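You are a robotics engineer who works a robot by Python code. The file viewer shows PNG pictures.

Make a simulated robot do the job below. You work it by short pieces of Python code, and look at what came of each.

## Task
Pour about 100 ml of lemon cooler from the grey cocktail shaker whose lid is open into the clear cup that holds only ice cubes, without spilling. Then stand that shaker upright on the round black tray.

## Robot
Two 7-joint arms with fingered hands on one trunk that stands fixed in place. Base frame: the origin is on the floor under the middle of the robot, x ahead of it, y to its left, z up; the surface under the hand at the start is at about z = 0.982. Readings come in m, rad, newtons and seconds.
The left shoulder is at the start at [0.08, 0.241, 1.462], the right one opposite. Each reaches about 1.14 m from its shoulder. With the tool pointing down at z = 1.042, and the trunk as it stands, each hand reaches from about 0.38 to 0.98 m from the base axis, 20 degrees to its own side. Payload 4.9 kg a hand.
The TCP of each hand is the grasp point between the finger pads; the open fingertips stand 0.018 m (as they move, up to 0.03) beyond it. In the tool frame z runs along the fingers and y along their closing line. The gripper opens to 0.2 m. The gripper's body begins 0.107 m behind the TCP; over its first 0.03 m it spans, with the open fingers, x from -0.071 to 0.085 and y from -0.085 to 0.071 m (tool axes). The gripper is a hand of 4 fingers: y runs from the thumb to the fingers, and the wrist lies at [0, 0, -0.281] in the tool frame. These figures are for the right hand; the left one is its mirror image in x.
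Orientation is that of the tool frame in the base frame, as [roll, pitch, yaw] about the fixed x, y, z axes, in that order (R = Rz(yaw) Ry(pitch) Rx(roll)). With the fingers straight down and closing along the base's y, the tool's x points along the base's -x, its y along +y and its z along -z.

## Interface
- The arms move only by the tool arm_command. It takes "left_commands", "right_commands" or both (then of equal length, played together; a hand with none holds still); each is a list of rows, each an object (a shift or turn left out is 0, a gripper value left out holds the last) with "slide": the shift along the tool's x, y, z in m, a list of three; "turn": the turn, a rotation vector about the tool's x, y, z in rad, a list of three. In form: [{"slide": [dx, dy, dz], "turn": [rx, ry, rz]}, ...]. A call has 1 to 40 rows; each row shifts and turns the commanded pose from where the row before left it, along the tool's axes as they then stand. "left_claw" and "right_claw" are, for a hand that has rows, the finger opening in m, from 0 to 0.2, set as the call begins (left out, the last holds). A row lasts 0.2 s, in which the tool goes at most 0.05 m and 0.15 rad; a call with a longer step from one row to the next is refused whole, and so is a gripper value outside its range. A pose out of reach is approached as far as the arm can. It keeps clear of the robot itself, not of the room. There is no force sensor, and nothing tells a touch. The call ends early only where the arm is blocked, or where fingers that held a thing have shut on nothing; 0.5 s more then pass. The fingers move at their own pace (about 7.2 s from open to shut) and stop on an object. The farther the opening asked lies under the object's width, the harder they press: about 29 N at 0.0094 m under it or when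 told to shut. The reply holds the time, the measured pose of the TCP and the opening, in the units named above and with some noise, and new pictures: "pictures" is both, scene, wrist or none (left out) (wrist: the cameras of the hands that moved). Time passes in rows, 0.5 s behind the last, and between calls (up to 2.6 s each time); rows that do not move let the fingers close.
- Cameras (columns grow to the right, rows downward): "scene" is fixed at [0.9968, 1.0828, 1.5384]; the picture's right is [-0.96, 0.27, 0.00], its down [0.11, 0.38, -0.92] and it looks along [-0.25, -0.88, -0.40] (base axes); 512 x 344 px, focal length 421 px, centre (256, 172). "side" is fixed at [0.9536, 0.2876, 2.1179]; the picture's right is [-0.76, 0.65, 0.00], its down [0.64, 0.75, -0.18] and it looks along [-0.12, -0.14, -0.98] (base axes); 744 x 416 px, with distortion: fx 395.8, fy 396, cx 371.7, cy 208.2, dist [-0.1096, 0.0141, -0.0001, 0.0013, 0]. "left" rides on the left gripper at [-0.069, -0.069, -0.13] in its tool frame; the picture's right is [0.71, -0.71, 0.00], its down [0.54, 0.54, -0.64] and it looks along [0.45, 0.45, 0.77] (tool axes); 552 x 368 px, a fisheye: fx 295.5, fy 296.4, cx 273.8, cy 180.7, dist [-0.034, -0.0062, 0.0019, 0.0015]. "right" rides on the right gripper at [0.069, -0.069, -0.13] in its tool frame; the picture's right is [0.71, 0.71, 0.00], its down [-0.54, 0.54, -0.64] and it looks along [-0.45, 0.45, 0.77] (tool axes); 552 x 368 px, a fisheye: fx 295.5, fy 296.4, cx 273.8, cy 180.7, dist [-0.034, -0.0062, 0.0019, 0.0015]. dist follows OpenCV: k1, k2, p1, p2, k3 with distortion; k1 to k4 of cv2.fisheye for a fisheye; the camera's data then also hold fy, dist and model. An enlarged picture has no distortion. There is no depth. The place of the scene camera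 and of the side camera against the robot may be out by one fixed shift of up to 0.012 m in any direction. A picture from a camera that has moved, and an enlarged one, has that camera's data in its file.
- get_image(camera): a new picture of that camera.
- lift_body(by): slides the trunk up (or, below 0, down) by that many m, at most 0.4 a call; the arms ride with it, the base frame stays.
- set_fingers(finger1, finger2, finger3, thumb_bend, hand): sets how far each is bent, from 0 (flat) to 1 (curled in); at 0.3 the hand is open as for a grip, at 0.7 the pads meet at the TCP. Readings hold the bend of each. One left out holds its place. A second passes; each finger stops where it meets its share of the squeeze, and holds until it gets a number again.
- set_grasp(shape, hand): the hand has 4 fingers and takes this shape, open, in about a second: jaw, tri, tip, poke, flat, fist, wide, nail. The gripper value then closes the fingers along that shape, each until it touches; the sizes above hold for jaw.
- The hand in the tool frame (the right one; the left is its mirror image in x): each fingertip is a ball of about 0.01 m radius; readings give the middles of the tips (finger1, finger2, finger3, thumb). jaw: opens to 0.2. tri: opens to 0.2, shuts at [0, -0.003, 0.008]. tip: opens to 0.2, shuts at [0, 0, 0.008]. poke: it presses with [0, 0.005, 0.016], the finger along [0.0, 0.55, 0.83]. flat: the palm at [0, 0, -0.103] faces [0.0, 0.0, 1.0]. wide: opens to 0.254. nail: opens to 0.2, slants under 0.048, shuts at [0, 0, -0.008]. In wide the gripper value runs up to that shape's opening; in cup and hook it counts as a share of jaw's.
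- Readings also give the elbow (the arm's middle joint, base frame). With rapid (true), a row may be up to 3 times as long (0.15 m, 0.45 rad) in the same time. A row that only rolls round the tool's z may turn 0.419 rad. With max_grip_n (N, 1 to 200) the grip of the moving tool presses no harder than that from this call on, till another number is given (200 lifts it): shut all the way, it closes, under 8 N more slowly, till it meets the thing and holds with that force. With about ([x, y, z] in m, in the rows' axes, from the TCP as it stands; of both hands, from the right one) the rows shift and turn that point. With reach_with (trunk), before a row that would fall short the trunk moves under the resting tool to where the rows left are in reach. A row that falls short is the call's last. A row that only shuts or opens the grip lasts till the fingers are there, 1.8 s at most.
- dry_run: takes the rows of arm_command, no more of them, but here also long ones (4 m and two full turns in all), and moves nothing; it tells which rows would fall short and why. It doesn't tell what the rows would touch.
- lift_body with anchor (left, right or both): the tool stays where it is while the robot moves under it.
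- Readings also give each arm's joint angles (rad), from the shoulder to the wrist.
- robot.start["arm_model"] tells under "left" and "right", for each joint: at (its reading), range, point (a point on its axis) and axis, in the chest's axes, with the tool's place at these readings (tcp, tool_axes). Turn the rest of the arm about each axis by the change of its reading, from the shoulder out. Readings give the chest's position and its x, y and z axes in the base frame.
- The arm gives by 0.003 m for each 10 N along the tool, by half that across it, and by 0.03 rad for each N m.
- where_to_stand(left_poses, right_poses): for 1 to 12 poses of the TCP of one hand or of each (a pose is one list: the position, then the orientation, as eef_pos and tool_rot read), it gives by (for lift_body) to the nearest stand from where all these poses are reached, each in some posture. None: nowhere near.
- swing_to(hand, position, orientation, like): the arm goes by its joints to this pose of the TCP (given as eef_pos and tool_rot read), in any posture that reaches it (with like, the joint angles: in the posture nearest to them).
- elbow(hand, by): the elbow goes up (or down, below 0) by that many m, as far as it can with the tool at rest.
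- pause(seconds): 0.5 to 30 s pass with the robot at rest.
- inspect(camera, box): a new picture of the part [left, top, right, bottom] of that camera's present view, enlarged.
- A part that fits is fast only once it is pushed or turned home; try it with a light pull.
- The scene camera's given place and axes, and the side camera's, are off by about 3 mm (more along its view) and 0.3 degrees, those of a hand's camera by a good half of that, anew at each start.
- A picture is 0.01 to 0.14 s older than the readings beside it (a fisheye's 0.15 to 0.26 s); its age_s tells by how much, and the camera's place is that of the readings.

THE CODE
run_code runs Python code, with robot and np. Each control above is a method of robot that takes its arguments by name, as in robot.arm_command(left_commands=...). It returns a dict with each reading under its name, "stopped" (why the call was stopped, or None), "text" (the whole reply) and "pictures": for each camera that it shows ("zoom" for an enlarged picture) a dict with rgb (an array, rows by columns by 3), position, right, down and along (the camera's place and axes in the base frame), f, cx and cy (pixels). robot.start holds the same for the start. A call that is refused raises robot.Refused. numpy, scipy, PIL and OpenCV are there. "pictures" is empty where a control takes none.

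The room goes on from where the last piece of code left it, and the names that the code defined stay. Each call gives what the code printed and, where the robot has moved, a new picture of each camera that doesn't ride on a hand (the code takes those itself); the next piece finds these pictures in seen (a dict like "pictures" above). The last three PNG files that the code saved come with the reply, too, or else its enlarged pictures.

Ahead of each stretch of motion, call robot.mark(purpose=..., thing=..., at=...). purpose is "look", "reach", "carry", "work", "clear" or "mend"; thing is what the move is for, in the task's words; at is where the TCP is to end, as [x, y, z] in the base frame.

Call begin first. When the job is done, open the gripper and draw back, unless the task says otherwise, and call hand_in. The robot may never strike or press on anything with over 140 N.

Request:
begin()

```text
The code runs in /workdir/runs/start0.
clock: 0.0
left_eef_pos: [0.5609, 0.484, 1.3881]
left_tool_rot: [3.141, -0.001, 3.141]
left_grip_width: 0.2
left_shape: jaw
left_bend: [0.3, 0.3, 0.3, 0.3]
left_fingertips: [[-0.1104, -0.0004, 0.0086], [0.0, 0.1097, 0.0078], [0.1093, 0.0004, 0.0075], [0.0, -0.1096, 0.0074]]
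left_joint angles: [-0.37, 1.59, 1.098, 1.892, -1.745, -2.011, 0.007]
left_elbow: [0.5138, 0.1129, 1.4871]
right_eef_pos: [0.7725, -0.0956, 1.4144]
right_tool_rot: [-3.141, 0.002, 3.14]
right_grip_width: 0.1997
right_shape: jaw
right_bend: [0.3, 0.3, 0.3, 0.3]
right_fingertips: [[0.1092, 0.0001, 0.0075], [-0.0005, 0.1094, 0.0073], [-0.1089, 0.0007, 0.0079], [-0.0003, -0.1102, 0.0079]]
right_joint angles: [0.377, 1.667, -1.133, 1.29, 1.538, -2.014, -0.646]
right_elbow: [0.5067, -0.3685, 1.5233]
trunk travel left (down, up): [-0.48, 0.36]
chest position: [0.0092, 0.0002, 1.4619]
chest axes: [[1.0, 0.0004, -0.0056], [-0.0004, 1.0, -0.0001], [0.0056, 0.0001, 1.0]]
at 0 s; pictures: scene, side
```

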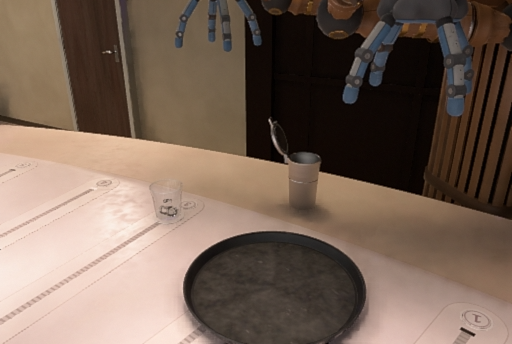

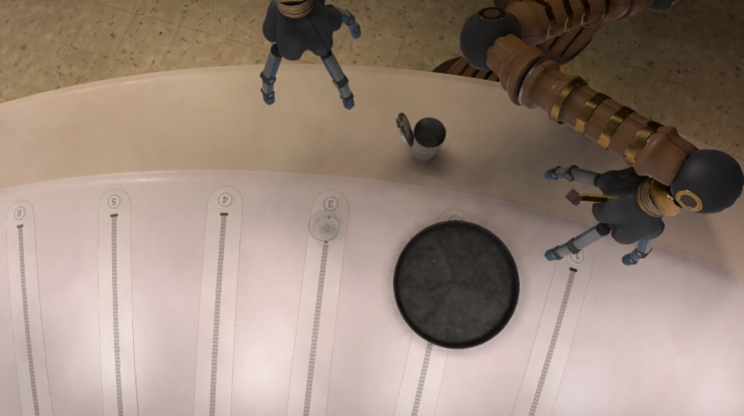

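```python
print(robot.start.keys())
print(robot.start['text'])
print(robot.start['arm_model'])
from PIL import Image
def save(p,n): Image.fromarray(p['rgb']).save(n)
for k,p in robot.start['pictures'].items():
    print(k,{a:b for a,b in p.items() if a!='rgb'})
z1=robot.inspect(camera='scene',box=[250,105,350,225])['pictures']
print(z1.keys())
z1=z1['zoom']; print({a:b for a,b in z1.items() if a!='rgb'}, z1['rgb'].shape)
z2=robot.inspect(camera='side',box=[385,100,465,175])['pictures']['zoom']
z3=robot.inspect(camera='scene',box=[130,165,210,240])['pictures']['zoom']
save(z1,'z1.png');save(z2,'z2.png');save(z3,'z3.png')
```

```text
dict_keys(['stopped', 'text', 'clock', 'left_eef_pos', 'left_tool_rot', 'left_grip_width', 'left_shape', 'left_bend', 'left_fingertips', 'left_joint angles', 'left_elbow', 'right_eef_pos', 'right_tool_rot', 'right_grip_width', 'right_shape', 'right_bend', 'right_fingertips', 'right_joint angles', 'right_elbow', 'trunk travel left (down, up)', 'chest position', 'chest axes', 'pictures', 'arm_model'])
clock: 0.0
left_eef_pos: [0.5609, 0.484, 1.3881]
left_tool_rot: [3.141, -0.001, 3.141]
left_grip_width: 0.2
left_shape: jaw
left_bend: [0.3, 0.3, 0.3, 0.3]
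left_fingertips: [[-0.1104, -0.0004, 0.0086], [0.0, 0.1097, 0.0078], [0.1093, 0.0004, 0.0075], [0.0, -0.1096, 0.0074]]
left_joint angles: [-0.37, 1.59, 1.098, 1.892, -1.745, -2.011, 0.007]
left_elbow: [0.5138, 0.1129, 1.4871]
right_eef_pos: [0.7725, -0.0956, 1.4144]
right_tool_rot: [-3.141, 0.002, 3.14]
right_grip_width: 0.1997
right_shape: jaw
right_bend: [0.3, 0.3, 0.3, 0.3]
right_fingertips: [[0.1092, 0.0001, 0.0075], [-0.0005, 0.1094, 0.0073], [-0.1089, 0.0007, 0.0079], [-0.0003, -0.1102, 0.0079]]
right_joint angles: [0.377, 1.667, -1.133, 1.29, 1.538, -2.014, -0.646]
right_elbow: [0.5067, -0.3685, 1.5233]
trunk travel left (down, up): [-0.48, 0.36]
chest position: [0.0092, 0.0002, 1.4619]
chest axes: [[1.0, 0.0004, -0.0056], [-0.0004, 1.0, -0.0001], [0.0056, 0.0001, 1.0]]
{'left': {'at': [-0.36984, 1.58982, 1.09816, 1.89124, -1.74498, -2.01114, 0.00716], 'range': [[-1.8675, 1.8675], [-1.15192, 2.16421], [-2.56563, 2.56563], [0.03491, 2.56563], [-2.86234, 2.86234], [-2.00713, 2.00713], [-3.00197, 3.00197]], 'point': [[0.0712, 0.2409, 0.1109], [0.0718, 0.2409, 0.0006], [0.1968, 0.1924, 0.0038], [0.5015, 0.1137, 0.0304], [0.5424, 0.2299, 0.0936], [0.5429, 0.4838, 0.2131], [0.5436, 0.4838, 0.1431]], 'axis': [[-0.0056, -0.0001, 1.0], [-0.3615, -0.9324, -0.0021], [-0.9321, 0.3615, -0.0243], [-0.1854, -0.4184, 0.8892], [-0.0017, -0.9047, -0.426], [0.9999, -0.0068, 0.0103], [-0.0103, 0.0003, 0.9999]], 'slides': [False, False, False, False, False, False, False], 'tcp': [0.5458, 0.4838, -0.0676], 'tool_axes': [[-0.9999, -0.0004, -0.0103], [-0.0004, 1.0, -0.0003], [0.0103, -0.0003, -0.9999]]}, 'right': {'at': [0.37734, 1.66679, -1.13289, 1.28962, 1.53851, -2.01481, -0.64542], 'range': [[-1.8675, 1.8675], [-1.15192, 2.16421], [-2.56563, 2.56563], [0.03491, 2.56563], [-2.86234,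 2.86234], [-2.00713, 2.00713], [-3.00197, 3.00197]], 'point': [[0.0712, -0.241, 0.1109], [0.0718, -0.241, 0.0006], [0.1959, -0.2902, 0.0141], [0.4975, -0.3696, 0.0633], [0.6021, -0.2987, 0.1199], [0.7533, -0.0962, 0.2421], [0.754, -0.0962, 0.1721]], 'axis': [[0.0056, 0.0001, -1.0], [-0.3685, -0.9296, -0.0021], [0.9248, -0.3668, 0.101], [-0.242, -0.3623, 0.9001], [0.5387, 0.7214, 0.4352], [0.7988, -0.6016, 0.0086], [0.0106, -0.0002, -0.9999]], 'slides': [False, False, False, False, False, False, False], 'tcp': [0.7562, -0.0962, -0.0386], 'tool_axes': [[-0.9999, 0.0, -0.0106], [0.0, 1.0, -0.0002], [0.0106, -0.0002, -0.9999]]}}
scene {'position': array([0.9968, 1.0828, 1.5384]), 'right': array([-0.9623,  0.2721,  0.    ]), 'down': array([ 0.1087,  0.3846, -0.9167]), 'along': array([-0.2494, -0.8821, -0.3996]), 'f': 420.7, 'cx': 256.0, 'cy': 172.0, 'age_s': 0.047}
right {'position': array([ 0.7041, -0.1647,  1.5452]), 'right': array([-7.070e-01,  7.072e-01,  6.000e-04]), 'down': array([0.5423, 0.5416, 0.6424]), 'along': array([ 0.4539,  0.4545, -0.7664]), 'f': 295.5, 'cx': 273.8, 'cy': 180.7, 'fy': 296.4, 'dist': array([-0.034 , -0.0062,  0.0019,  0.0015]), 'model': 'fisheye', 'age_s': 0.21}
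left {'position': array([0.6302, 0.4161, 1.5174]), 'right': array([-0.7074, -0.7069,  0.    ]), 'down': array([-0.5408,  0.5413,  0.6439]), 'along': array([-0.4552,  0.4555, -0.7651]), 'f': 295.5, 'cx': 273.8, 'cy': 180.7, 'fy': 296.4, 'dist': array([-0.034 , -0.0062,  0.0019,  0.0015]), 'model': 'fisheye', 'age_s': 0.223}
side {'position': array([0.9536, 0.2876, 2.1179]), 'right': array([-0.7575,  0.6528,  0.    ]), 'down': array([ 0.6423,  0.7454, -0.1783]), 'along': array([-0.1164, -0.135 , -0.984 ]), 'f': 395.8, 'cx': 371.7, 'cy': 208.2, 'fy': 396.0, 'dist': array([-1.096e-01,  1.410e-02, -1.000e-04,  1.300e-03,  0.000e+00]), 'model': 'radial', 'age_s': 0.04}
dict_keys(['zoom'])
{'position': array([0.9968, 1.0828, 1.5384]), 'right': array([-0.9623,  0.2721,  0.    ]), 'down': array([ 0.1087,  0.3846, -0.9167]), 'along': array([-0.2494, -0.8821, -0.3996]), 'f': 1205.9, 'cx': 129.9, 'cy': 192.1, 'age_s': 0.047} (344, 512, 3)
at 0 s; pictures: z1.png, z2.png, z3.png
```

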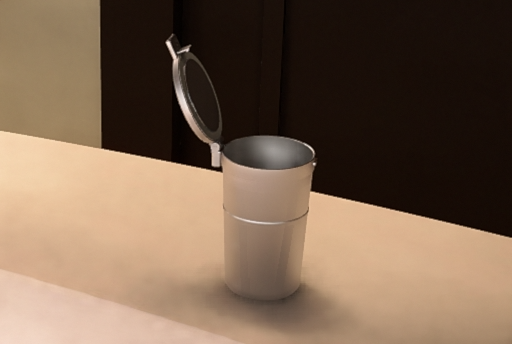

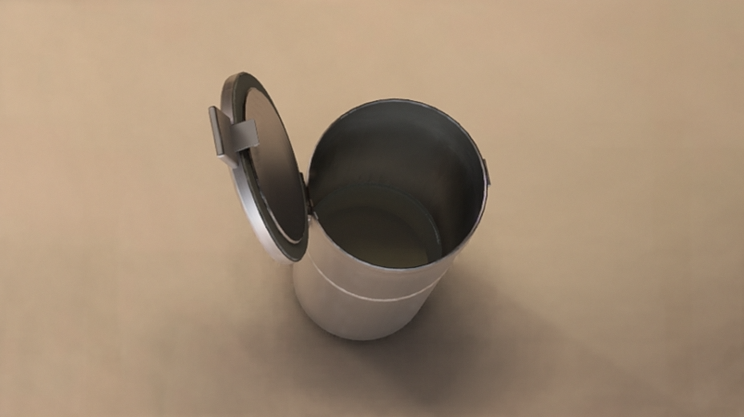

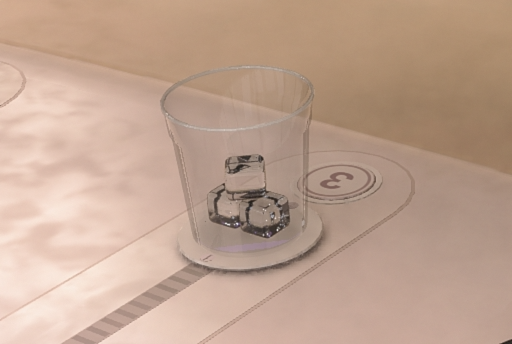

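```python
z4=robot.inspect(camera='side',box=[295,195,357,257])['pictures']['zoom']
save(z4,'z4.png')
pl=robot.get_image(camera='left')['pictures']['left']; pr=robot.get_image(camera='right')['pictures']['right']
save(pl,'l.png');save(pr,'r.png')
for z in (z1,z2,z3,z4): print({a:b for a,b in z.items() if a!='rgb'}, z['rgb'].shape)
```

```text
{'position': array([0.9968, 1.0828, 1.5384]), 'right': array([-0.9623,  0.2721,  0.    ]), 'down': array([ 0.1087,  0.3846, -0.9167]), 'along': array([-0.2494, -0.8821, -0.3996]), 'f': 1205.9, 'cx': 129.9, 'cy': 192.1, 'age_s': 0.047} (344, 512, 3)
{'position': array([0.9536, 0.2876, 2.1179]), 'right': array([-0.7575,  0.6528,  0.    ]), 'down': array([ 0.6423,  0.7454, -0.1783]), 'along': array([-0.1164, -0.135 , -0.984 ]), 'f': 2158.2, 'cx': 78.0, 'cy': 598.1, 'age_s': 0.04} (417, 744, 3)
{'position': array([0.9968, 1.0828, 1.5384]), 'right': array([-0.9623,  0.2721,  0.    ]), 'down': array([ 0.1087,  0.3846, -0.9167]), 'along': array([-0.2494, -0.8821, -0.3996]), 'f': 1929.4, 'cx': 650.5, 'cy': 32.1, 'age_s': 0.047} (344, 512, 3)
{'position': array([0.9536, 0.2876, 2.1179]), 'right': array([-0.7575,  0.6528,  0.    ]), 'down': array([ 0.6423,  0.7454, -0.1783]), 'along': array([-0.1164, -0.135 , -0.984 ]), 'f': 2647.3, 'cx': 679.2, 'cy': 88.7, 'age_s': 0.04} (417, 744, 3)
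at 0 s; pictures: z4.png, l.png, r.png
```

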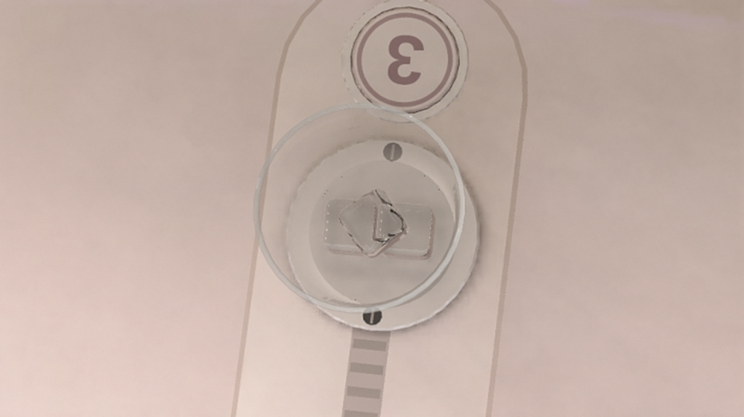

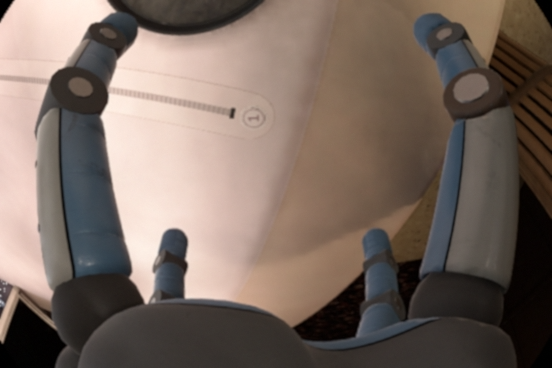

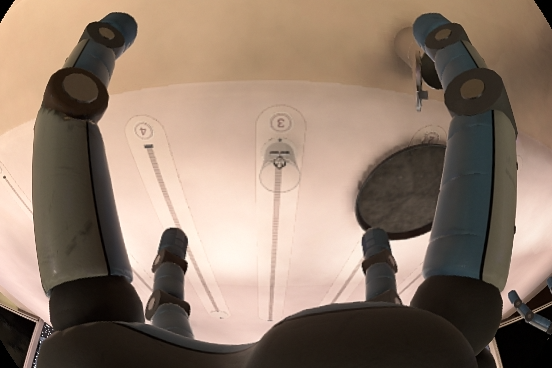

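```python
import cv2
from scipy.optimize import least_squares
from scipy.spatial.transform import Rotation as Rot
def ray(p,u,v):
    fy=p.get('fy',p['f'])
    K=np.array([[p['f'],0,p['cx']],[0,fy,p['cy']],[0,0,1.]])
    pt=np.array([[[u,v]]],float)
    m=p.get('model')
    if m=='fisheye': x,y=cv2.fisheye.undistortPoints(pt,K,np.array(p['dist']))[0,0]
    elif m=='radial': x,y=cv2.undistortPoints(pt,K,np.array(p['dist']))[0,0]
    else: x,y=(u-p['cx'])/p['f'],(v-p['cy'])/fy
    d=x*p['right']+y*p['down']+p['along']; return d/np.linalg.norm(d)
def proj(p,P):
    P=np.atleast_2d(P)-p['position']
    c=np.stack([P@p['right'],P@p['down'],P@p['along']],1)
    fy=p.get('fy',p['f']); K=np.array([[p['f'],0,p['cx']],[0,fy,p['cy']],[0,0,1.]])
    m=p.get('model')
    if m=='fisheye': return cv2.fisheye.projectPoints(c[None].astype(float),np.zeros(3),np.zeros(3),K,np.array(p['dist']))[0][0]
    if m=='radial': return cv2.projectPoints(c.astype(float),np.zeros(3),np.zeros(3),K,np.array(p['dist']))[0][:,0]
    return np.stack([p['cx']+p['f']*c[:,0]/c[:,2],p['cy']+fy*c[:,1]/c[:,2]],1)
def tri(*obs):
    A=np.zeros((3,3));b=np.zeros(3)
    for p,u,v in obs:
        d=ray(p,u,v);M=np.eye(3)-np.outer(d,d);A+=M;b+=M@p['position']
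    X=np.linalg.solve(A,b)
    return X,[np.linalg.norm(np.cross(X-p['position'],ray(p,u,v))) for p,u,v in obs]
def onz(p,u,v,z):
    d=ray(p,u,v);return p['position']+d*(z-p['position'][2])/d[2]
print('shaker rim',tri((z1,269,152),(z2,398,183)))
print('cup rim',tri((z3,238,98),(z4,359,207)))
print('coaster',tri((z3,251,234),(z4,383,234)))
print('3',tri((z3,338,182),(z4,405,60)))
print('lid tab',tri((z1,170,38),(z2,215,131)))
def big(p,n,s=2,pts=None):
    im=cv2.resize(p['rgb'],None,fx=s,fy=s,interpolation=cv2.INTER_CUBIC)
    if pts is not None:
        for q in proj(p,pts): cv2.circle(im,(int(round((q[0]+.5)*s-.5)),int(round((q[1]+.5)*s-.5))),1,(0,255,0),-1)
    Image.fromarray(im).save(n)
s1=robot.inspect(camera='scene',box=[275,145,335,215])['pictures']['zoom']
big(s1,'s1.png');big(z2,'z2.png')
t1=robot.inspect(camera='side',box=[385,210,530,358])['pictures']['zoom']
big(t1,'t1.png')
```

```text
shaker rim (array([0.58156861, 0.09628724, 1.11659007]), [np.float64(0.0006207306588659447), np.float64(0.0006207306588658197)])
cup rim (array([0.95605411, 0.09888223, 1.08115844]), [np.float64(0.0016497789480534382), np.float64(0.0016497789480532177)])
coaster (array([0.95600443, 0.0989609 , 0.9956895 ]), [np.float64(0.0016721605220607245), np.float64(0.001672160522060718)])
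3 (array([0.90032837, 0.04664199, 0.99413242]), [np.float64(0.001893325809690528), np.float64(0.0018933258096904277)])
lid tab (array([0.66516061, 0.0457778 , 1.22070458]), [np.float64(0.0004105935851937585), np.float64(0.00041059358519351745)])
at 0 s; pictures: s1.png, z2.png, t1.png
```

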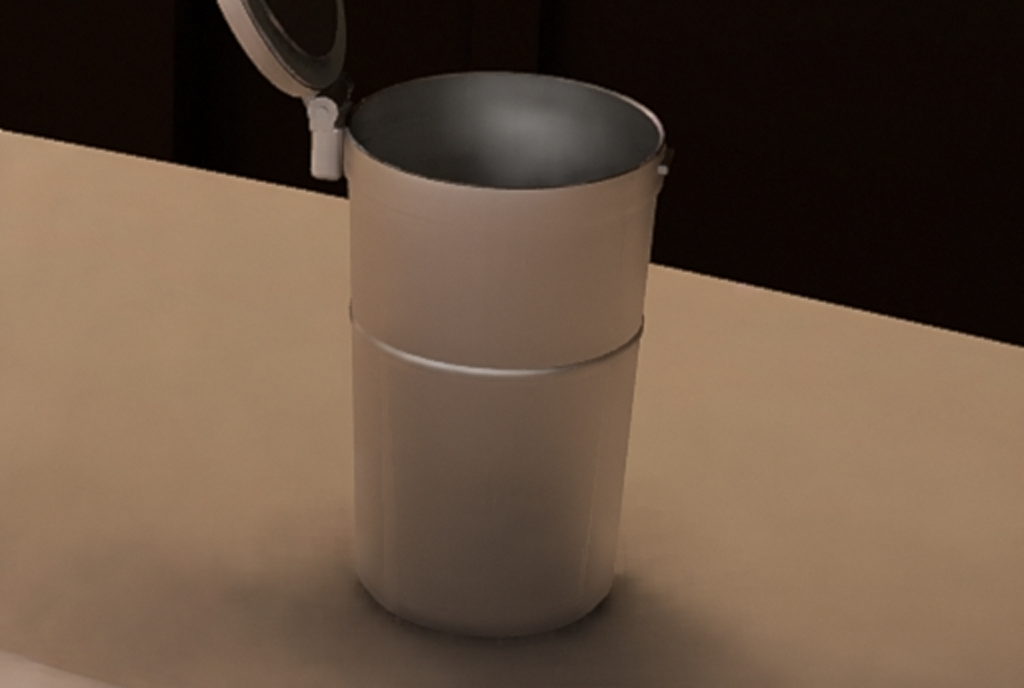

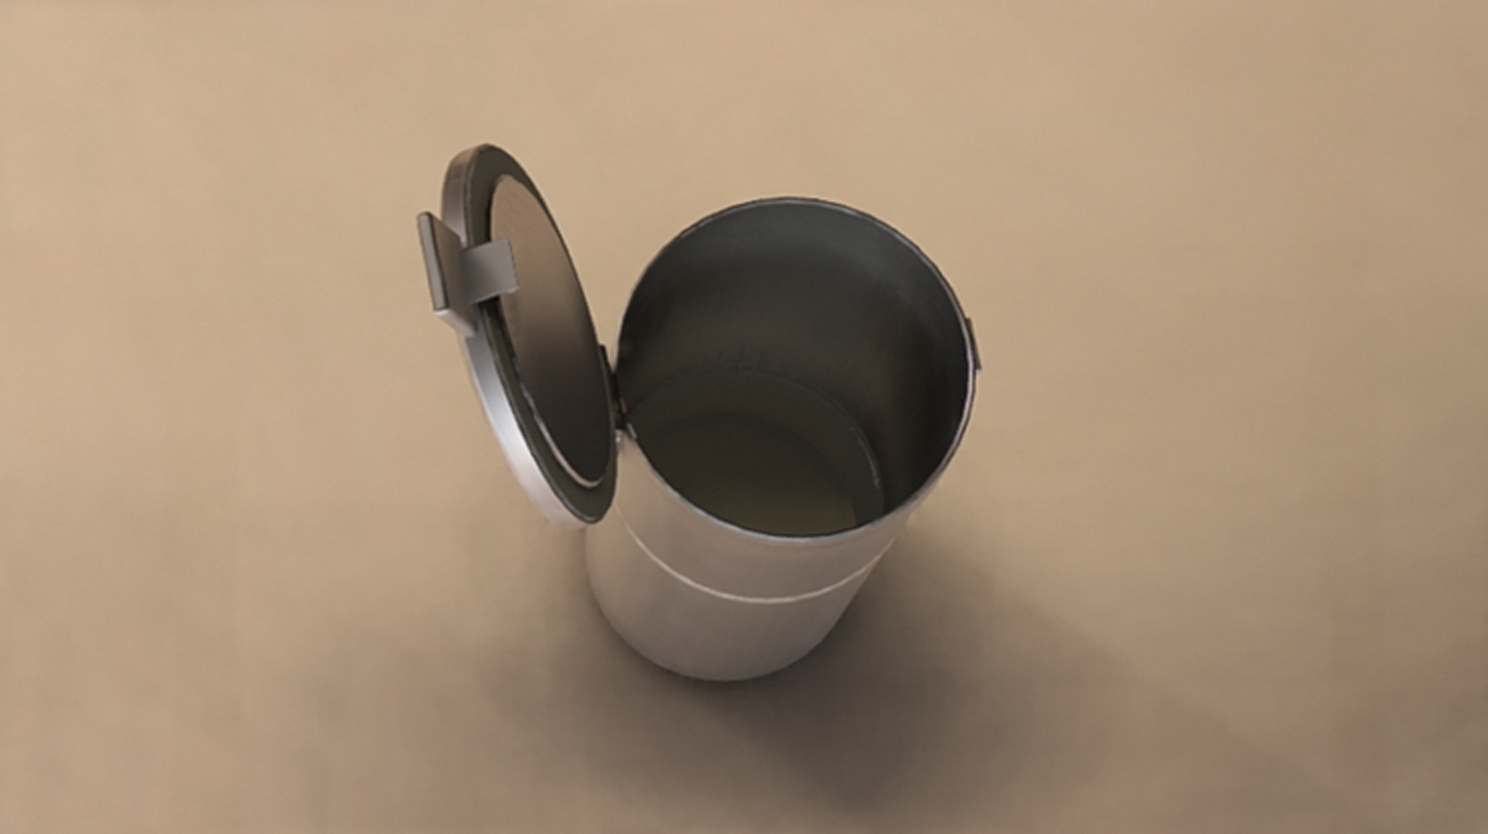

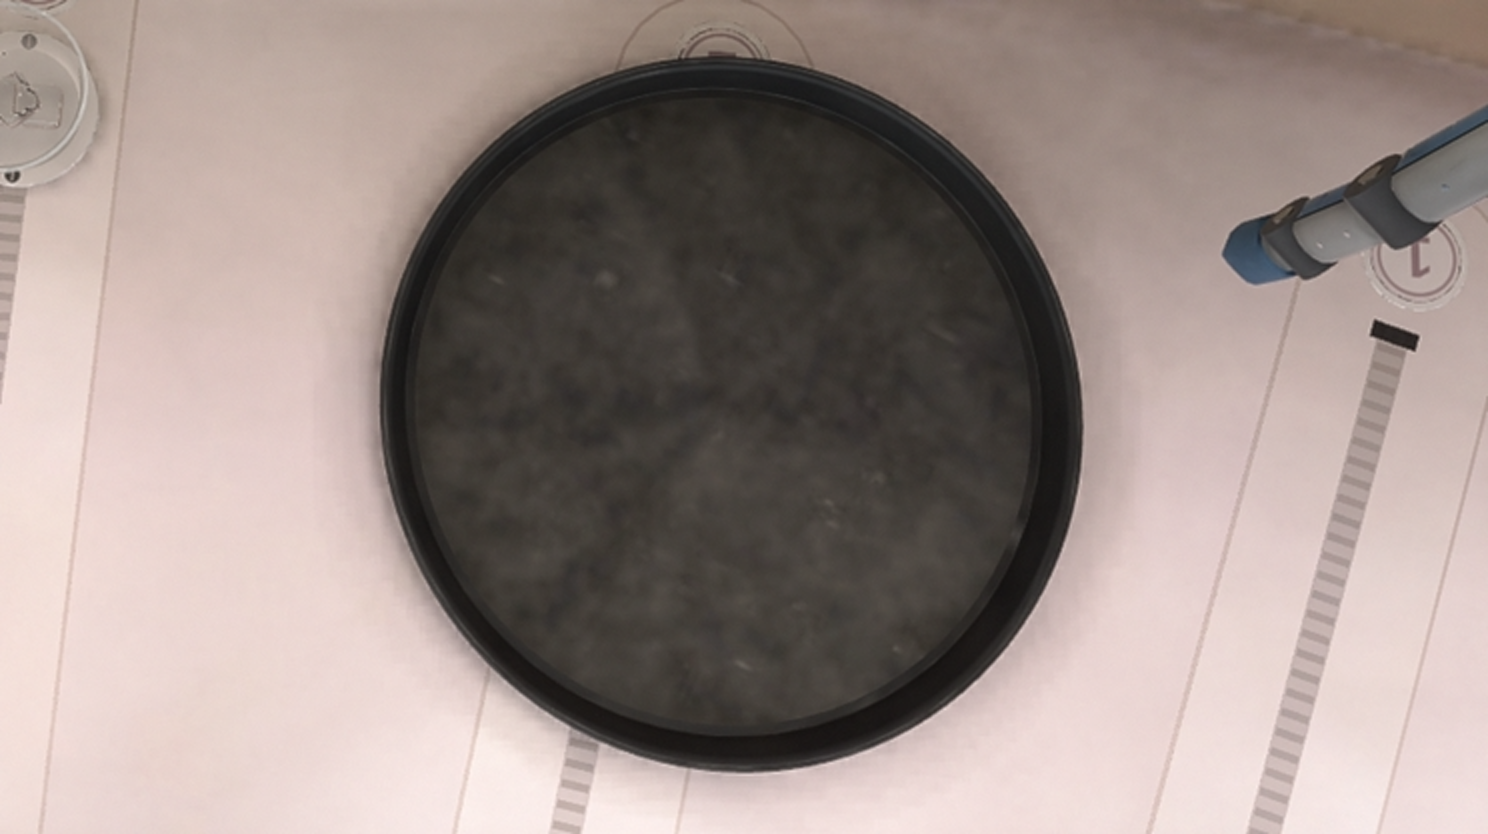

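```python
S=robot.start
def Rm(rpy): return Rot.from_euler('xyz',rpy).as_matrix()
def tips(r,h): return np.array(r[h+'_eef_pos'])+np.array(r[h+'_fingertips'])@Rm(r[h+'_tool_rot']).T
scene=S['pictures']['scene'];side=S['pictures']['side']
tiles=[];tipz=[]
for h in ('left','right'):
    T=tips(S,h)
    for cam,c in (('scene',scene),('side',side)):
        q=proj(c,T)
        for i in range(4):
            u,v=q[i]
            H,W=c['rgb'].shape[:2]
            if 20<u<W-20 and 20<v<H-20:
                z=robot.inspect(camera=cam,box=[int(u-20),int(v-20),int(u+20),int(v+20)])['pictures']['zoom']
                w=proj(z,T[i])[0]
                d=(T[i]-z['position'])@z['along'];rr=0.01*z['f']/d
                M=np.array([[1,0,130-w[0]],[0,1,130-w[1]]]);im=cv2.warpAffine(z['rgb'],M,(260,260))
                cv2.circle(im,(130,130),int(rr),(0,255,0),1);cv2.putText(im,f'{h[0]}{i} {cam} r={rr:.0f}',(3,15),0,.5,(255,255,0))
                tiles.append(im);tipz.append((h,i,cam,z,w))
while len(tiles)%5: tiles.append(np.zeros_like(tiles[0]))
Image.fromarray(np.vstack([np.hstack(tiles[i:i+5]) for i in range(0,len(tiles),5)])).save('tips.png')
```

```text
at 0 s; pictures: tips.png
```

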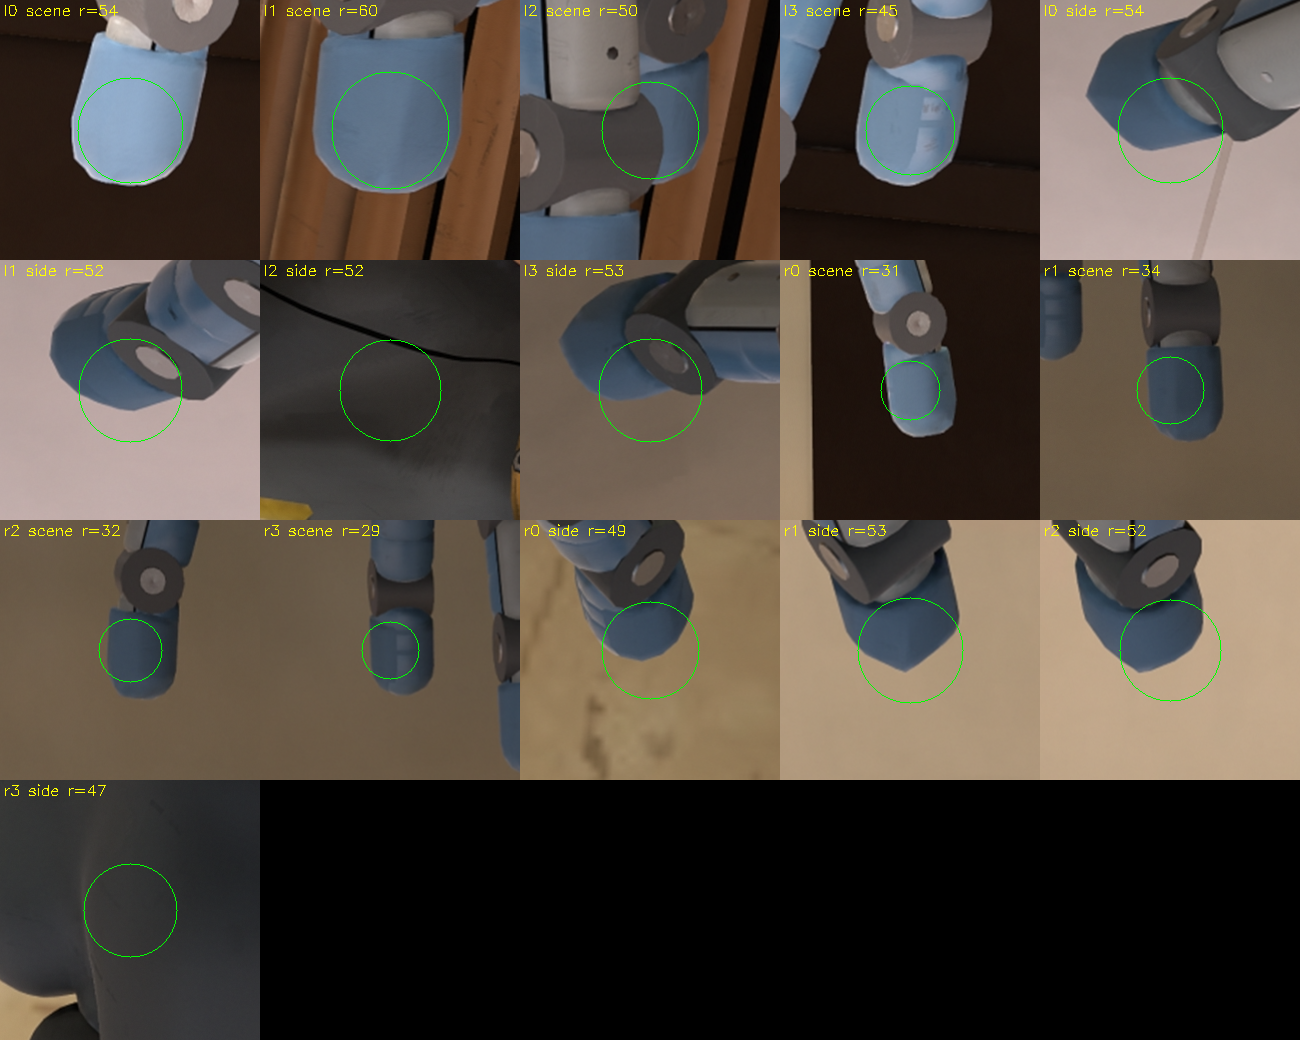

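```python
cams={'scene':scene,'side':side,'left':pl,'right':pr}
marks={'3':onz(side,331,203,.99),'4':onz(side,224,200,.99),'1':onz(side,577,256,.99),'b1':onz(side,573,269,.99),'b4':onz(side,223,214,.99),'5':onz(side,114,201,.99)}
tiles=[];mz=[]
for n,P in marks.items():
    for cam,c in cams.items():
        if (P-c['position'])@c['along']<0.1: continue
        u,v=proj(c,P)[0];H,W=c['rgb'].shape[:2]
        if 8<u<W-8 and 8<v<H-8:
            z=robot.inspect(camera=cam,box=[max(0,int(u-32)),max(0,int(v-32)),min(W,int(u+32)),min(H,int(v+32))])['pictures']['zoom']
            w=np.round(proj(z,P)[0])
            M=np.array([[1,0,130-w[0]],[0,1,130-w[1]]]);im=cv2.warpAffine(z['rgb'],M,(260,260))
            cv2.circle(im,(130,130),2,(0,255,0),-1);cv2.putText(im,f'{len(mz)}: {n} {cam}',(3,15),0,.5,(0,0,255))
            tiles.append(im);mz.append((n,cam,z,w))
while len(tiles)%5: tiles.append(np.zeros_like(tiles[0]))
Image.fromarray(np.vstack([np.hstack(tiles[i:i+5]) for i in range(0,len(tiles),5)])).save('marks.png')
```

```text
at 0 s; pictures: marks.png
```

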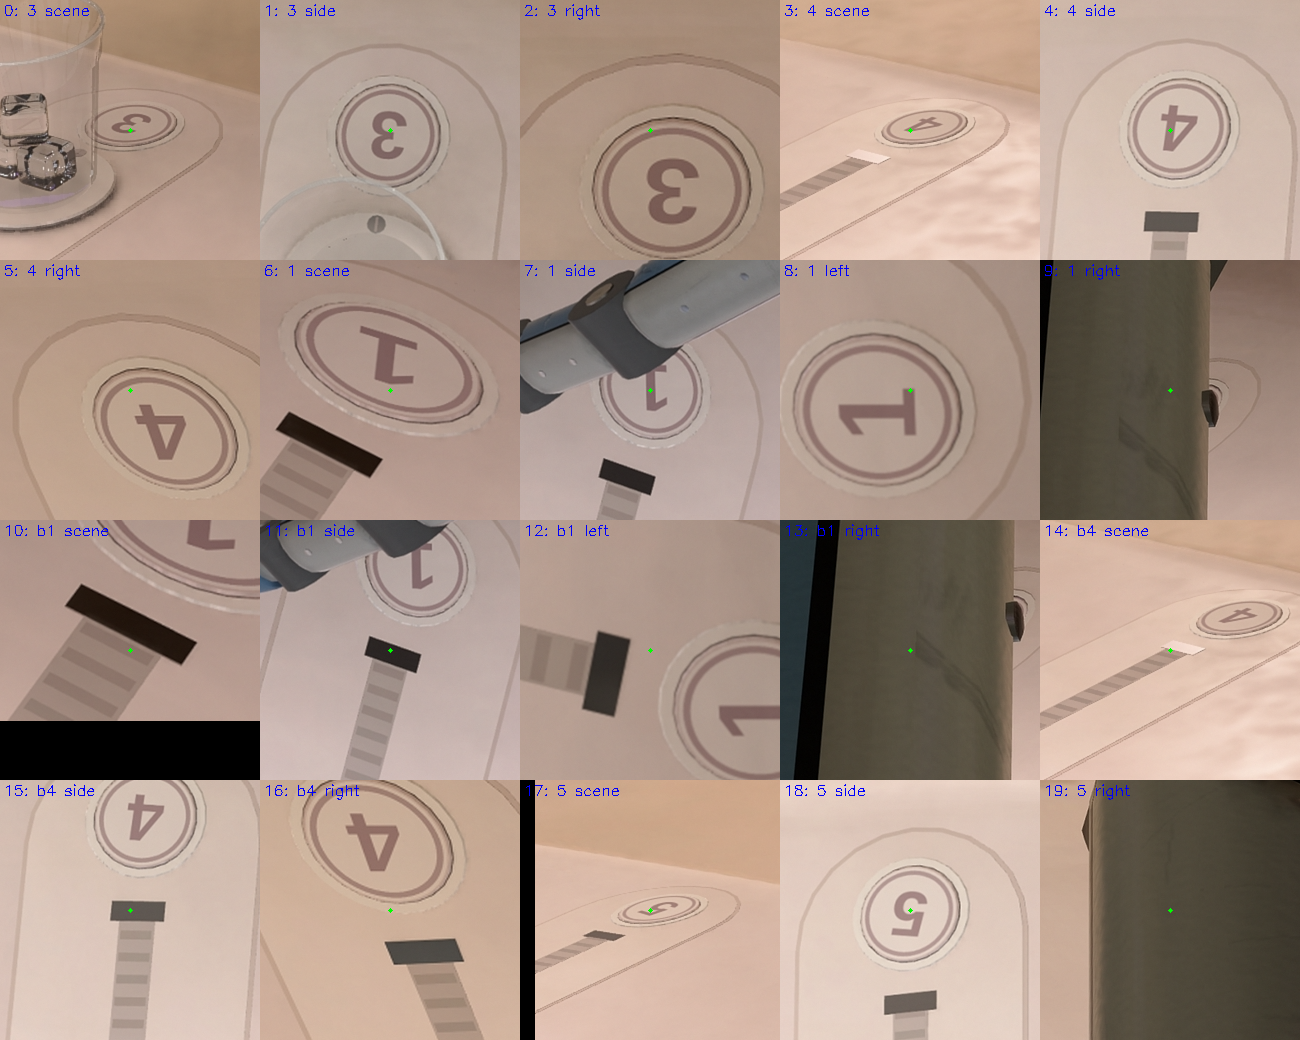

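```python
cen={0:(131,122),1:(388,134),2:(671,190),3:(924,125),4:(1178,127),5:(164,429),6:(387,359),7:(650,388),8:(877,411),10:(130,625),11:(393,654),12:(606,674),14:(1183,648),15:(138,911),16:(424,952),17:(659,910),18:(910,913)}
obs=[]
for i,(u,v) in cen.items():
    n,cam,z,w=mz[i];obs.append((n,cam,z,w+np.array([u%260-130,v%260-130])))
toff={0:(0,-2),1:(-3,-4),3:(0,4),4:(-30,-35),5:(-27,-35),7:(-35,-45),8:(12,15),9:(14,15),10:(12,15),11:(12,13),12:(-10,-38),13:(-8,-36),14:(-23,-33)}
tobs=[(tips(S,tipz[i][0])[tipz[i][1]],tipz[i][2],tipz[i][3],tipz[i][4]+np.array(o)) for i,o in toff.items()]
cn=['scene','side','left','right'];mn=list(marks)
def corr(p,t,r):
    q=dict(p);R=Rot.from_rotvec(r).as_matrix();q['position']=p['position']+t
    for k in('right','down','along'):q[k]=R@p[k]
    return q
def unpack(x):
    sh=x[:3];C={}
    for i,c in enumerate(cn): C[c]=(x[3+6*i:6+6*i]+(sh if i<2 else 0),x[6+6*i:9+6*i])
    return sh,C,dict(zip(mn,x[27:].reshape(-1,3)))
def res(x):
    sh,C,M=unpack(x);r=list(sh/.006)
    for i in range(4):
        s=1 if i<2 else .6
        r+=list(x[3+6*i:6+6*i]/(.0025*s))+list(x[6+6*i:9+6*i]/(np.radians(.25)*s))
    for n,cam,z,uv in obs:
        d=(M[n]-z['position'])@z['along']
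        r+=list((proj(corr(z,*C[cam]),M[n])[0]-uv)*d/z['f']/.0006)
    for P,cam,z,uv in tobs:
        d=(P-z['position'])@z['along']
        r+=list((proj(corr(z,*C[cam]),P)[0]-uv)*d/z['f']/.0013)
    return np.array(r)
sol=least_squares(res,np.r_[np.zeros(27),np.array(list(marks.values())).ravel()])
np.set_printoptions(precision=4,suppress=True,linewidth=150)
sh,CAL,M=unpack(sol.x);print(sol.cost,sh,CAL,M,sep='\n');print(sol.fun)
def cc(p,cam): return corr(p,*CAL[cam])
```

```text
10.813488782679922
[0.0012 0.0066 0.0002]
{'scene': (array([ 0.0011,  0.0076, -0.    ]), array([-0.0043, -0.0008,  0.0033])), 'side': (array([0.0014, 0.0068, 0.0005]), array([ 0.0017, -0.0008, -0.0002])), 'left': (array([ 0.0003, -0.0004, -0.0003]), array([-0.0009, -0.0007, -0.    ])), 'right': (array([ 0.0002, -0.0002, -0.0003]), array([-0.0005,  0.0002, -0.0002]))}
{'3': array([0.9045, 0.0565, 1.0029]), '4': array([ 1.1319, -0.1565,  1.0014]), '1': array([0.4666, 0.6356, 1.0042]), 'b1': array([0.5029, 0.6566, 1.0031]), 'b4': array([ 1.1603, -0.1241,  1.0003]), '5': array([ 1.4026, -0.3837,  0.9994])}
[ 0.1944  1.1018  0.0352 -0.0238  0.3968 -0.1034 -0.9965 -0.1753  0.7561  0.1048  0.0623  0.1181  0.3801 -0.1886 -0.0505  0.2139 -0.2933 -0.2293
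 -0.3527 -0.2536 -0.0032  0.142  -0.1664 -0.1877 -0.1991  0.0628 -0.0765  0.0829 -0.0167  0.1195  0.0412 -0.1837  0.0288  0.3887  0.2221 -0.0034
  0.0578 -0.3192  0.2966  0.0178  0.0205  0.1466 -0.1651 -0.1511 -0.171   0.6138 -0.2914 -0.6127  0.424   0.1735  0.0021 -0.6744 -0.293   0.1288
 -0.2126  0.4157 -0.3789 -0.0742 -0.0084  0.0521 -0.0571 -0.0091  0.8784 -0.9064  0.6267  0.0215  0.4694  0.7688 -0.7538  0.0936 -0.651   1.6825
  1.0876 -0.4659 -0.4959 -0.4704 -0.5265  0.8259 -0.2922  0.3001  0.2676 -1.2998  0.6827 -1.6575 -0.0967  0.7603 -0.4119]
at 0 s; pictures: none, as the robot has not moved
```

```python
c1=robot.inspect(camera='scene',box=[140,172,196,230])['pictures']['zoom']
t2=robot.inspect(camera='scene',box=[175,222,375,344])['pictures']['zoom']
big(c1,'c1.png',3);big(t2,'t2.png',3);big(z4,'z4.png',2)
```

```text
at 0 s; pictures: c1.png, t2.png, z4.png
```

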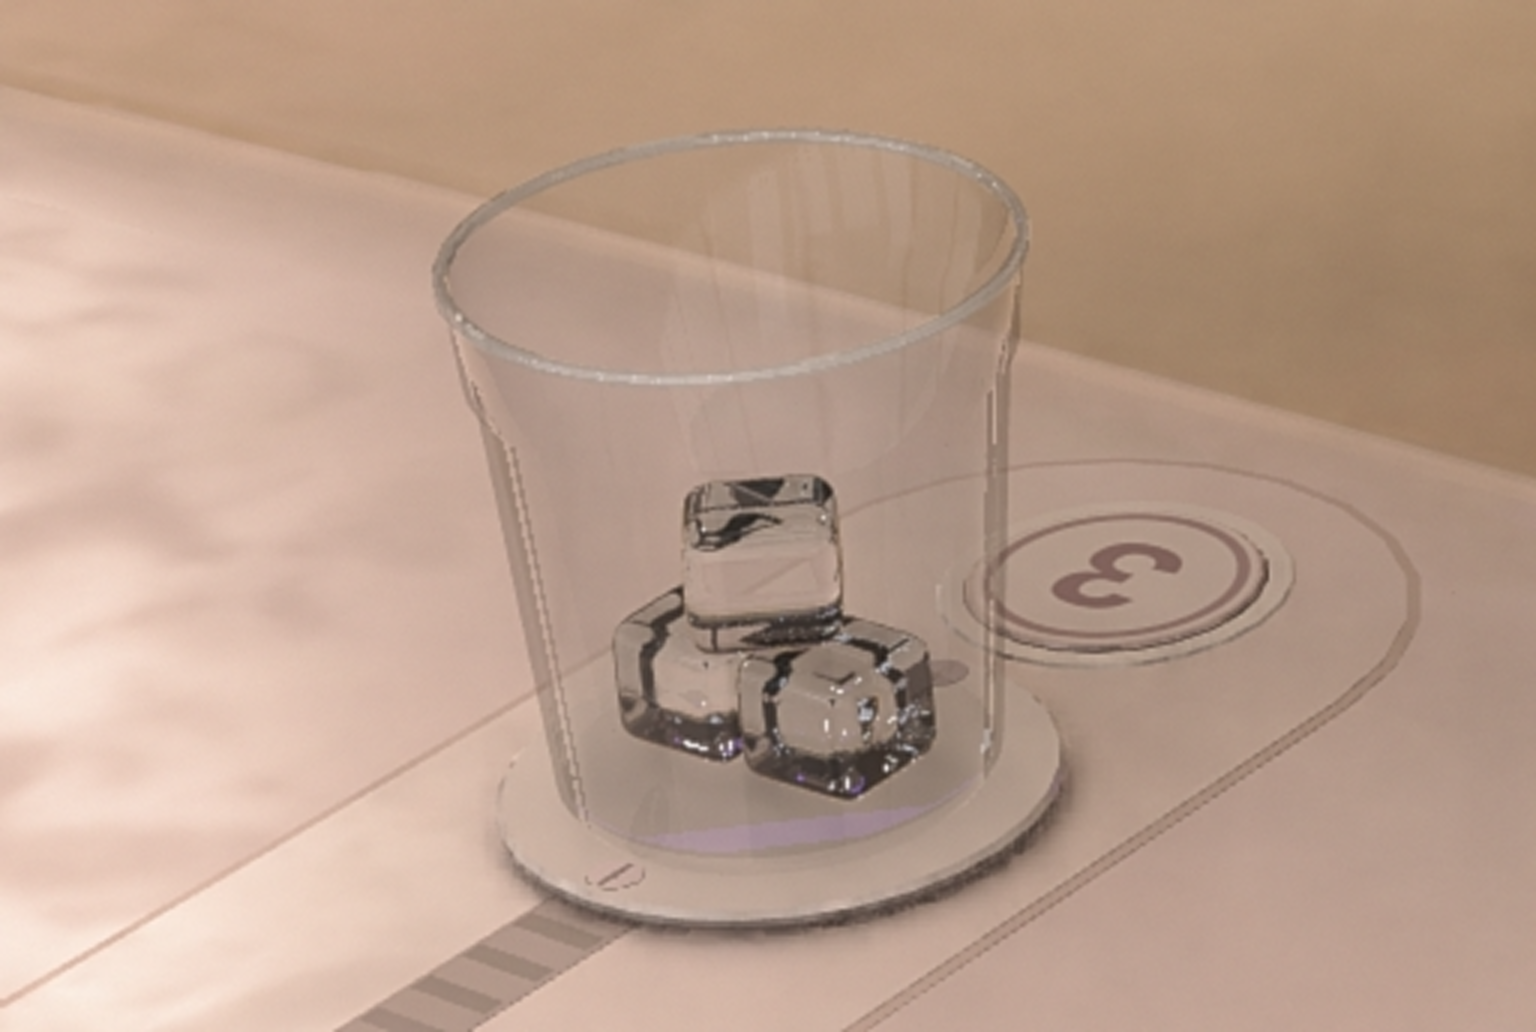

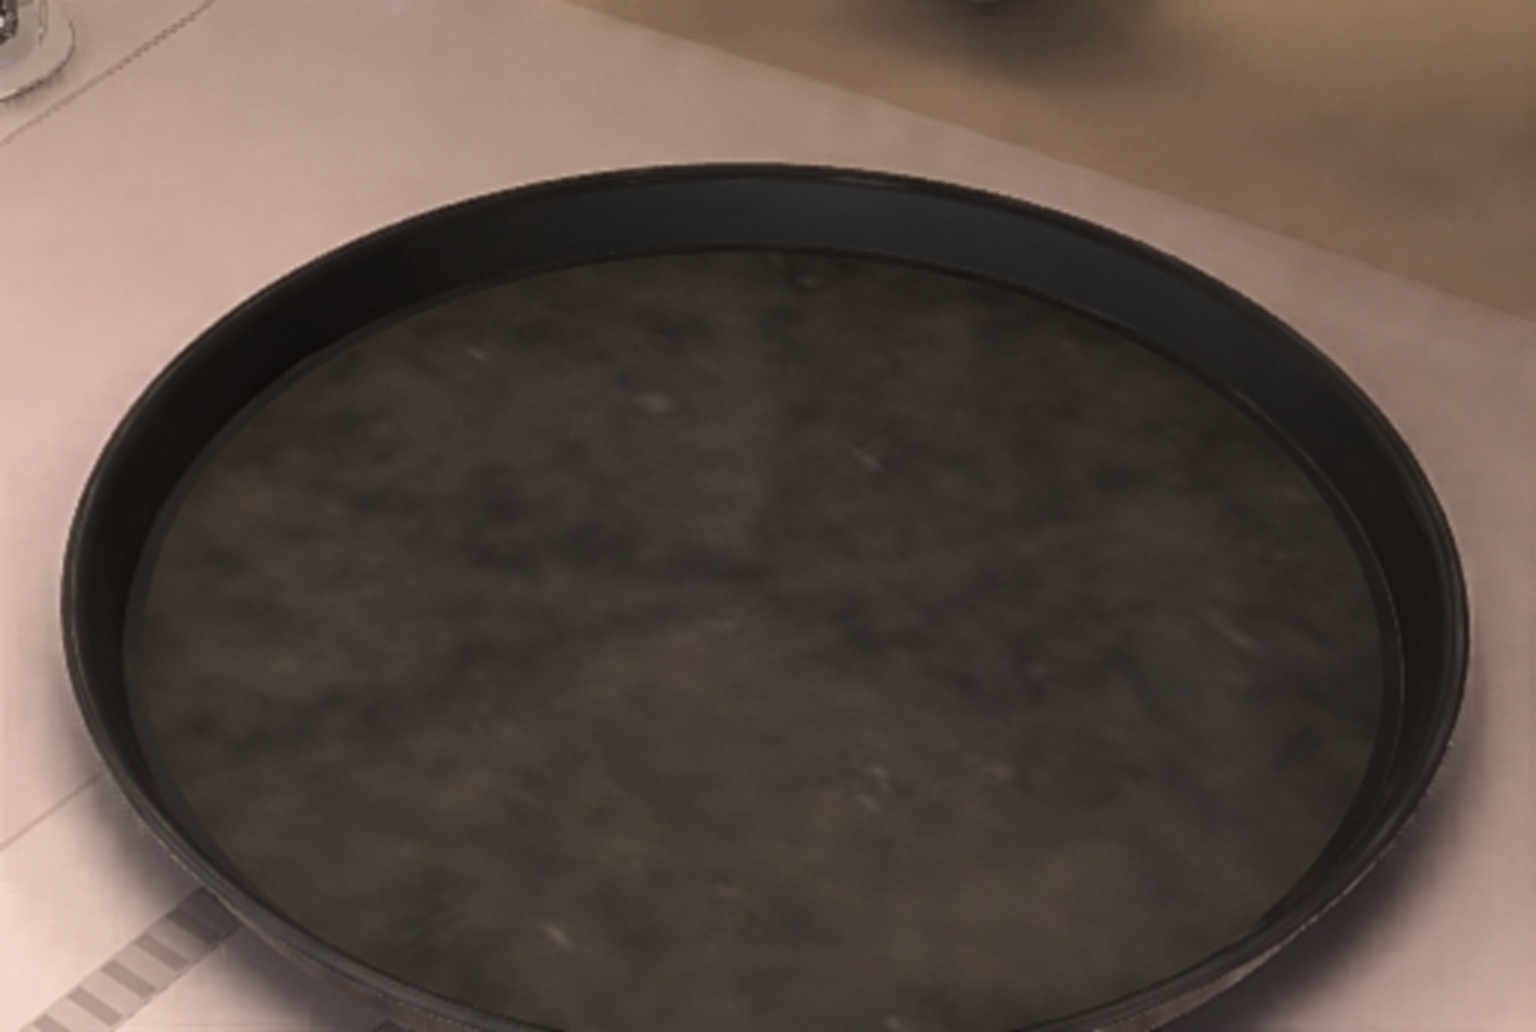

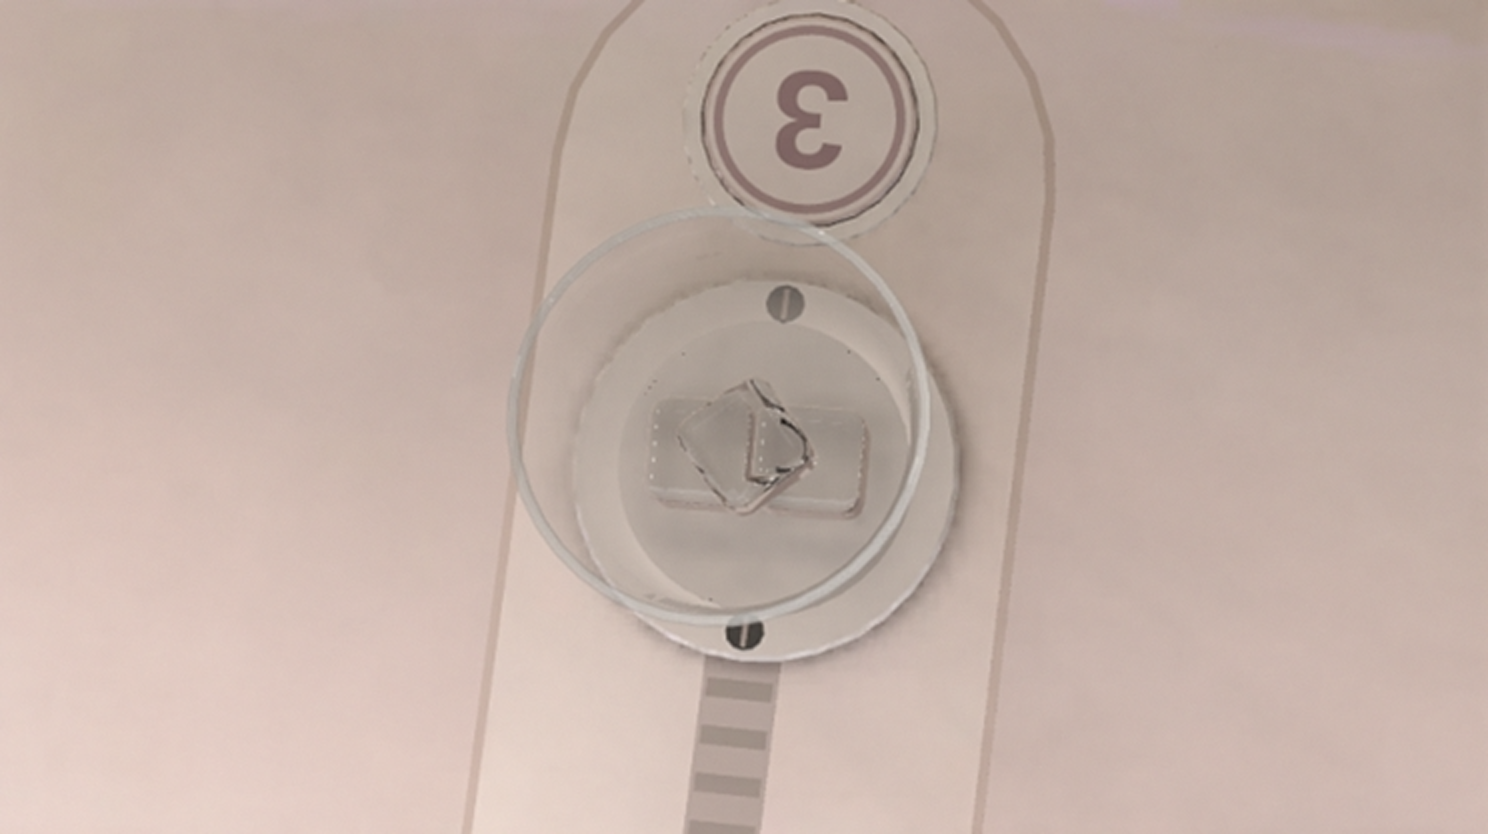

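```python
def P_(pts,s): return (np.array(pts,float)+.5)/s-.5
def fitc(sets,x0,fix={}):
    idx=[i for i in range(4) if i not in fix]
    def full(x):
        y=np.array(x0,float);y[idx]=x
        for k,v in fix.items():y[k]=v
        return y
    def r(x):
        y=full(x);return [np.linalg.norm(onz(p,u,v,y[2])[:2]-y[:2])-y[3] for p,pts in sets for u,v in pts]
    s=least_squares(r,np.array(x0)[idx]);return full(s.x),np.std(s.fun)
S1,Z2,C1,Z4,T1,T2,Z1=cc(s1,'scene'),cc(z2,'side'),cc(c1,'scene'),cc(z4,'side'),cc(t1,'side'),cc(t2,'scene'),cc(z1,'scene')
rim,e=fitc([(S1,P_([(346,125),(665,135),(500,71),(520,189),(400,168),(620,175),(400,85),(610,89)],2)),(Z2,P_([(790,196),(975,385),(800,538),(615,360),(680,232),(915,243),(920,497),(680,494)],2))],[.58,.1,1.12,.04]);print('rim',rim,e)
fx={0:rim[0],1:rim[1]}
print('band',fitc([(S1,P_([(352,322),(400,355),(500,372),(600,358),(642,328)],2)),(Z2,P_([(630,535),(690,583),(770,601),(850,580),(890,548)],2))],[.58,.1,1.07,.04],fx))
print('bottom',fitc([(S1,P_([(365,592),(420,627),(490,638),(560,627),(605,596)],2)),(Z2,P_([(590,580),(640,655),(720,681),(800,660),(845,612)],2))],[.58,.1,.99,.035],fx))
print('liquid',fitc([(Z2,P_([(640,405),(690,375),(745,366),(800,380),(850,420),(878,480)],2))],[.58,.1,1.02,.035],fx))
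print('inner bottom',fitc([(Z2,P_([(670,425),(730,412),(800,432),(840,475),(856,520)],2))],[.58,.1,1.02,.035],fx))
cup,e=fitc([(C1,P_([(438,285),(1025,228),(780,133),(680,381),(520,358),(900,340),(550,178),(940,155)],3)),(Z4,P_([(512,420),(925,415),(720,213),(720,620),(572,272),(868,272),(868,558),(574,562)],2))],[.95,.1,1.08,.04]);print('cup',cup,e)
print('cup bottom',fitc([(C1,P_([(580,822),(700,857),(850,845),(960,800)],3)),(Z4,P_([(620,460),(765,322),(670,360),(660,562)],2))],[.95,.1,1.0,.03]))
print('plate',fitc([(C1,P_([(497,800),(720,920),(1060,750),(560,888),(950,868)],3)),(Z4,P_([(575,470),(957,470),(768,660),(768,280)],2))],[.95,.1,1.0,.04]))
tray,e=fitc([(T2,P_([(60,600),(1470,630),(750,162),(300,262),(1250,282),(250,930),(1300,930)],3)),(T1,P_([(380,400),(1082,420),(725,57),(740,772),(490,148),(985,170),(990,660),(490,668)],2))],[.8,.4,1.02,.17]);print('tray',tray,e)
for a,b in (((654,402),(606,279)),((476,354),(496,279)),((866,456),(729,277)),((556,935),(742,663)),((872,803),(831,524))):
    print('trayfloor',tri((T2,*P_(a,3)),(T1,*P_(b,2))))
print('tab',tri((Z1,170,38),(Z2,*P_((428,263),2))))
print('catch',tri((S1,*P_((668,160),2)),(Z2,*P_((976,345),2))))
print('hinge',tri((S1,*P_((323,110),2)),(Z2,*P_((622,437),2))))
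print('tab edge',onz(Z2,*P_((422,214),2),1.225),onz(Z2,*P_((439,312),2),1.225))
```

```text
rim [0.5873 0.1055 1.1228 0.0437] 0.0005884774871618033
band (array([0.5873, 0.1055, 1.0679, 0.0415]), np.float64(0.0008958989240078))
bottom (array([0.5873, 0.1055, 0.984 , 0.0369]), np.float64(0.0010460821443396577))
liquid (array([0.5873, 0.1055, 1.0274, 0.0368]), np.float64(0.00012735095659706174))
inner bottom (array([0.5873, 0.1055, 0.9996, 0.0348]), np.float64(0.0004294423128448195))
cup [0.9596 0.1086 1.0879 0.0406] 0.00033129463263419995
cup bottom (array([0.9594, 0.1091, 1.0077, 0.0309]), np.float64(0.0005474103187642453))
plate (array([0.9601, 0.1088, 1.0037, 0.0404]), np.float64(0.0003439161122519376))
tray [0.7862 0.4568 1.0273 0.1753] 0.0019314050495928671
trayfloor (array([0.7895, 0.372 , 1.0072]), [np.float64(6.33974848996704e-05), np.float64(6.339748489972419e-05)])
trayfloor (array([0.8318, 0.3353, 1.0066]), [np.float64(0.00014215467473893947), np.float64(0.00014215467473879776)])
trayfloor (array([0.7413, 0.4122, 1.0079]), [np.float64(0.0001540490252428234), np.float64(0.00015404902524309225)])
trayfloor (array([0.8654, 0.5561, 1.0058]), [np.float64(0.00017333680260885173), np.float64(0.00017333680260903068)])
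trayfloor (array([0.785 , 0.5362, 1.0061]), [np.float64(0.0009701901327182976), np.float64(0.0009701901327184367)])
tab (array([0.6705, 0.0552, 1.2264]), [np.float64(0.000415413884834255), np.float64(0.0004154138848341945)])
catch (array([0.5492, 0.1294, 1.1186]), [np.float64(0.0009048744221291408), np.float64(0.0009048744221291773)])
hinge (array([0.6348, 0.0924, 1.1288]), [np.float64(0.0020379605763312047), np.float64(0.0020379605763312537)])
tab edge [0.6631 0.0456 1.225 ] [0.6753 0.065  1.225 ]
at 0 s; pictures: none, as the robot has not moved
```

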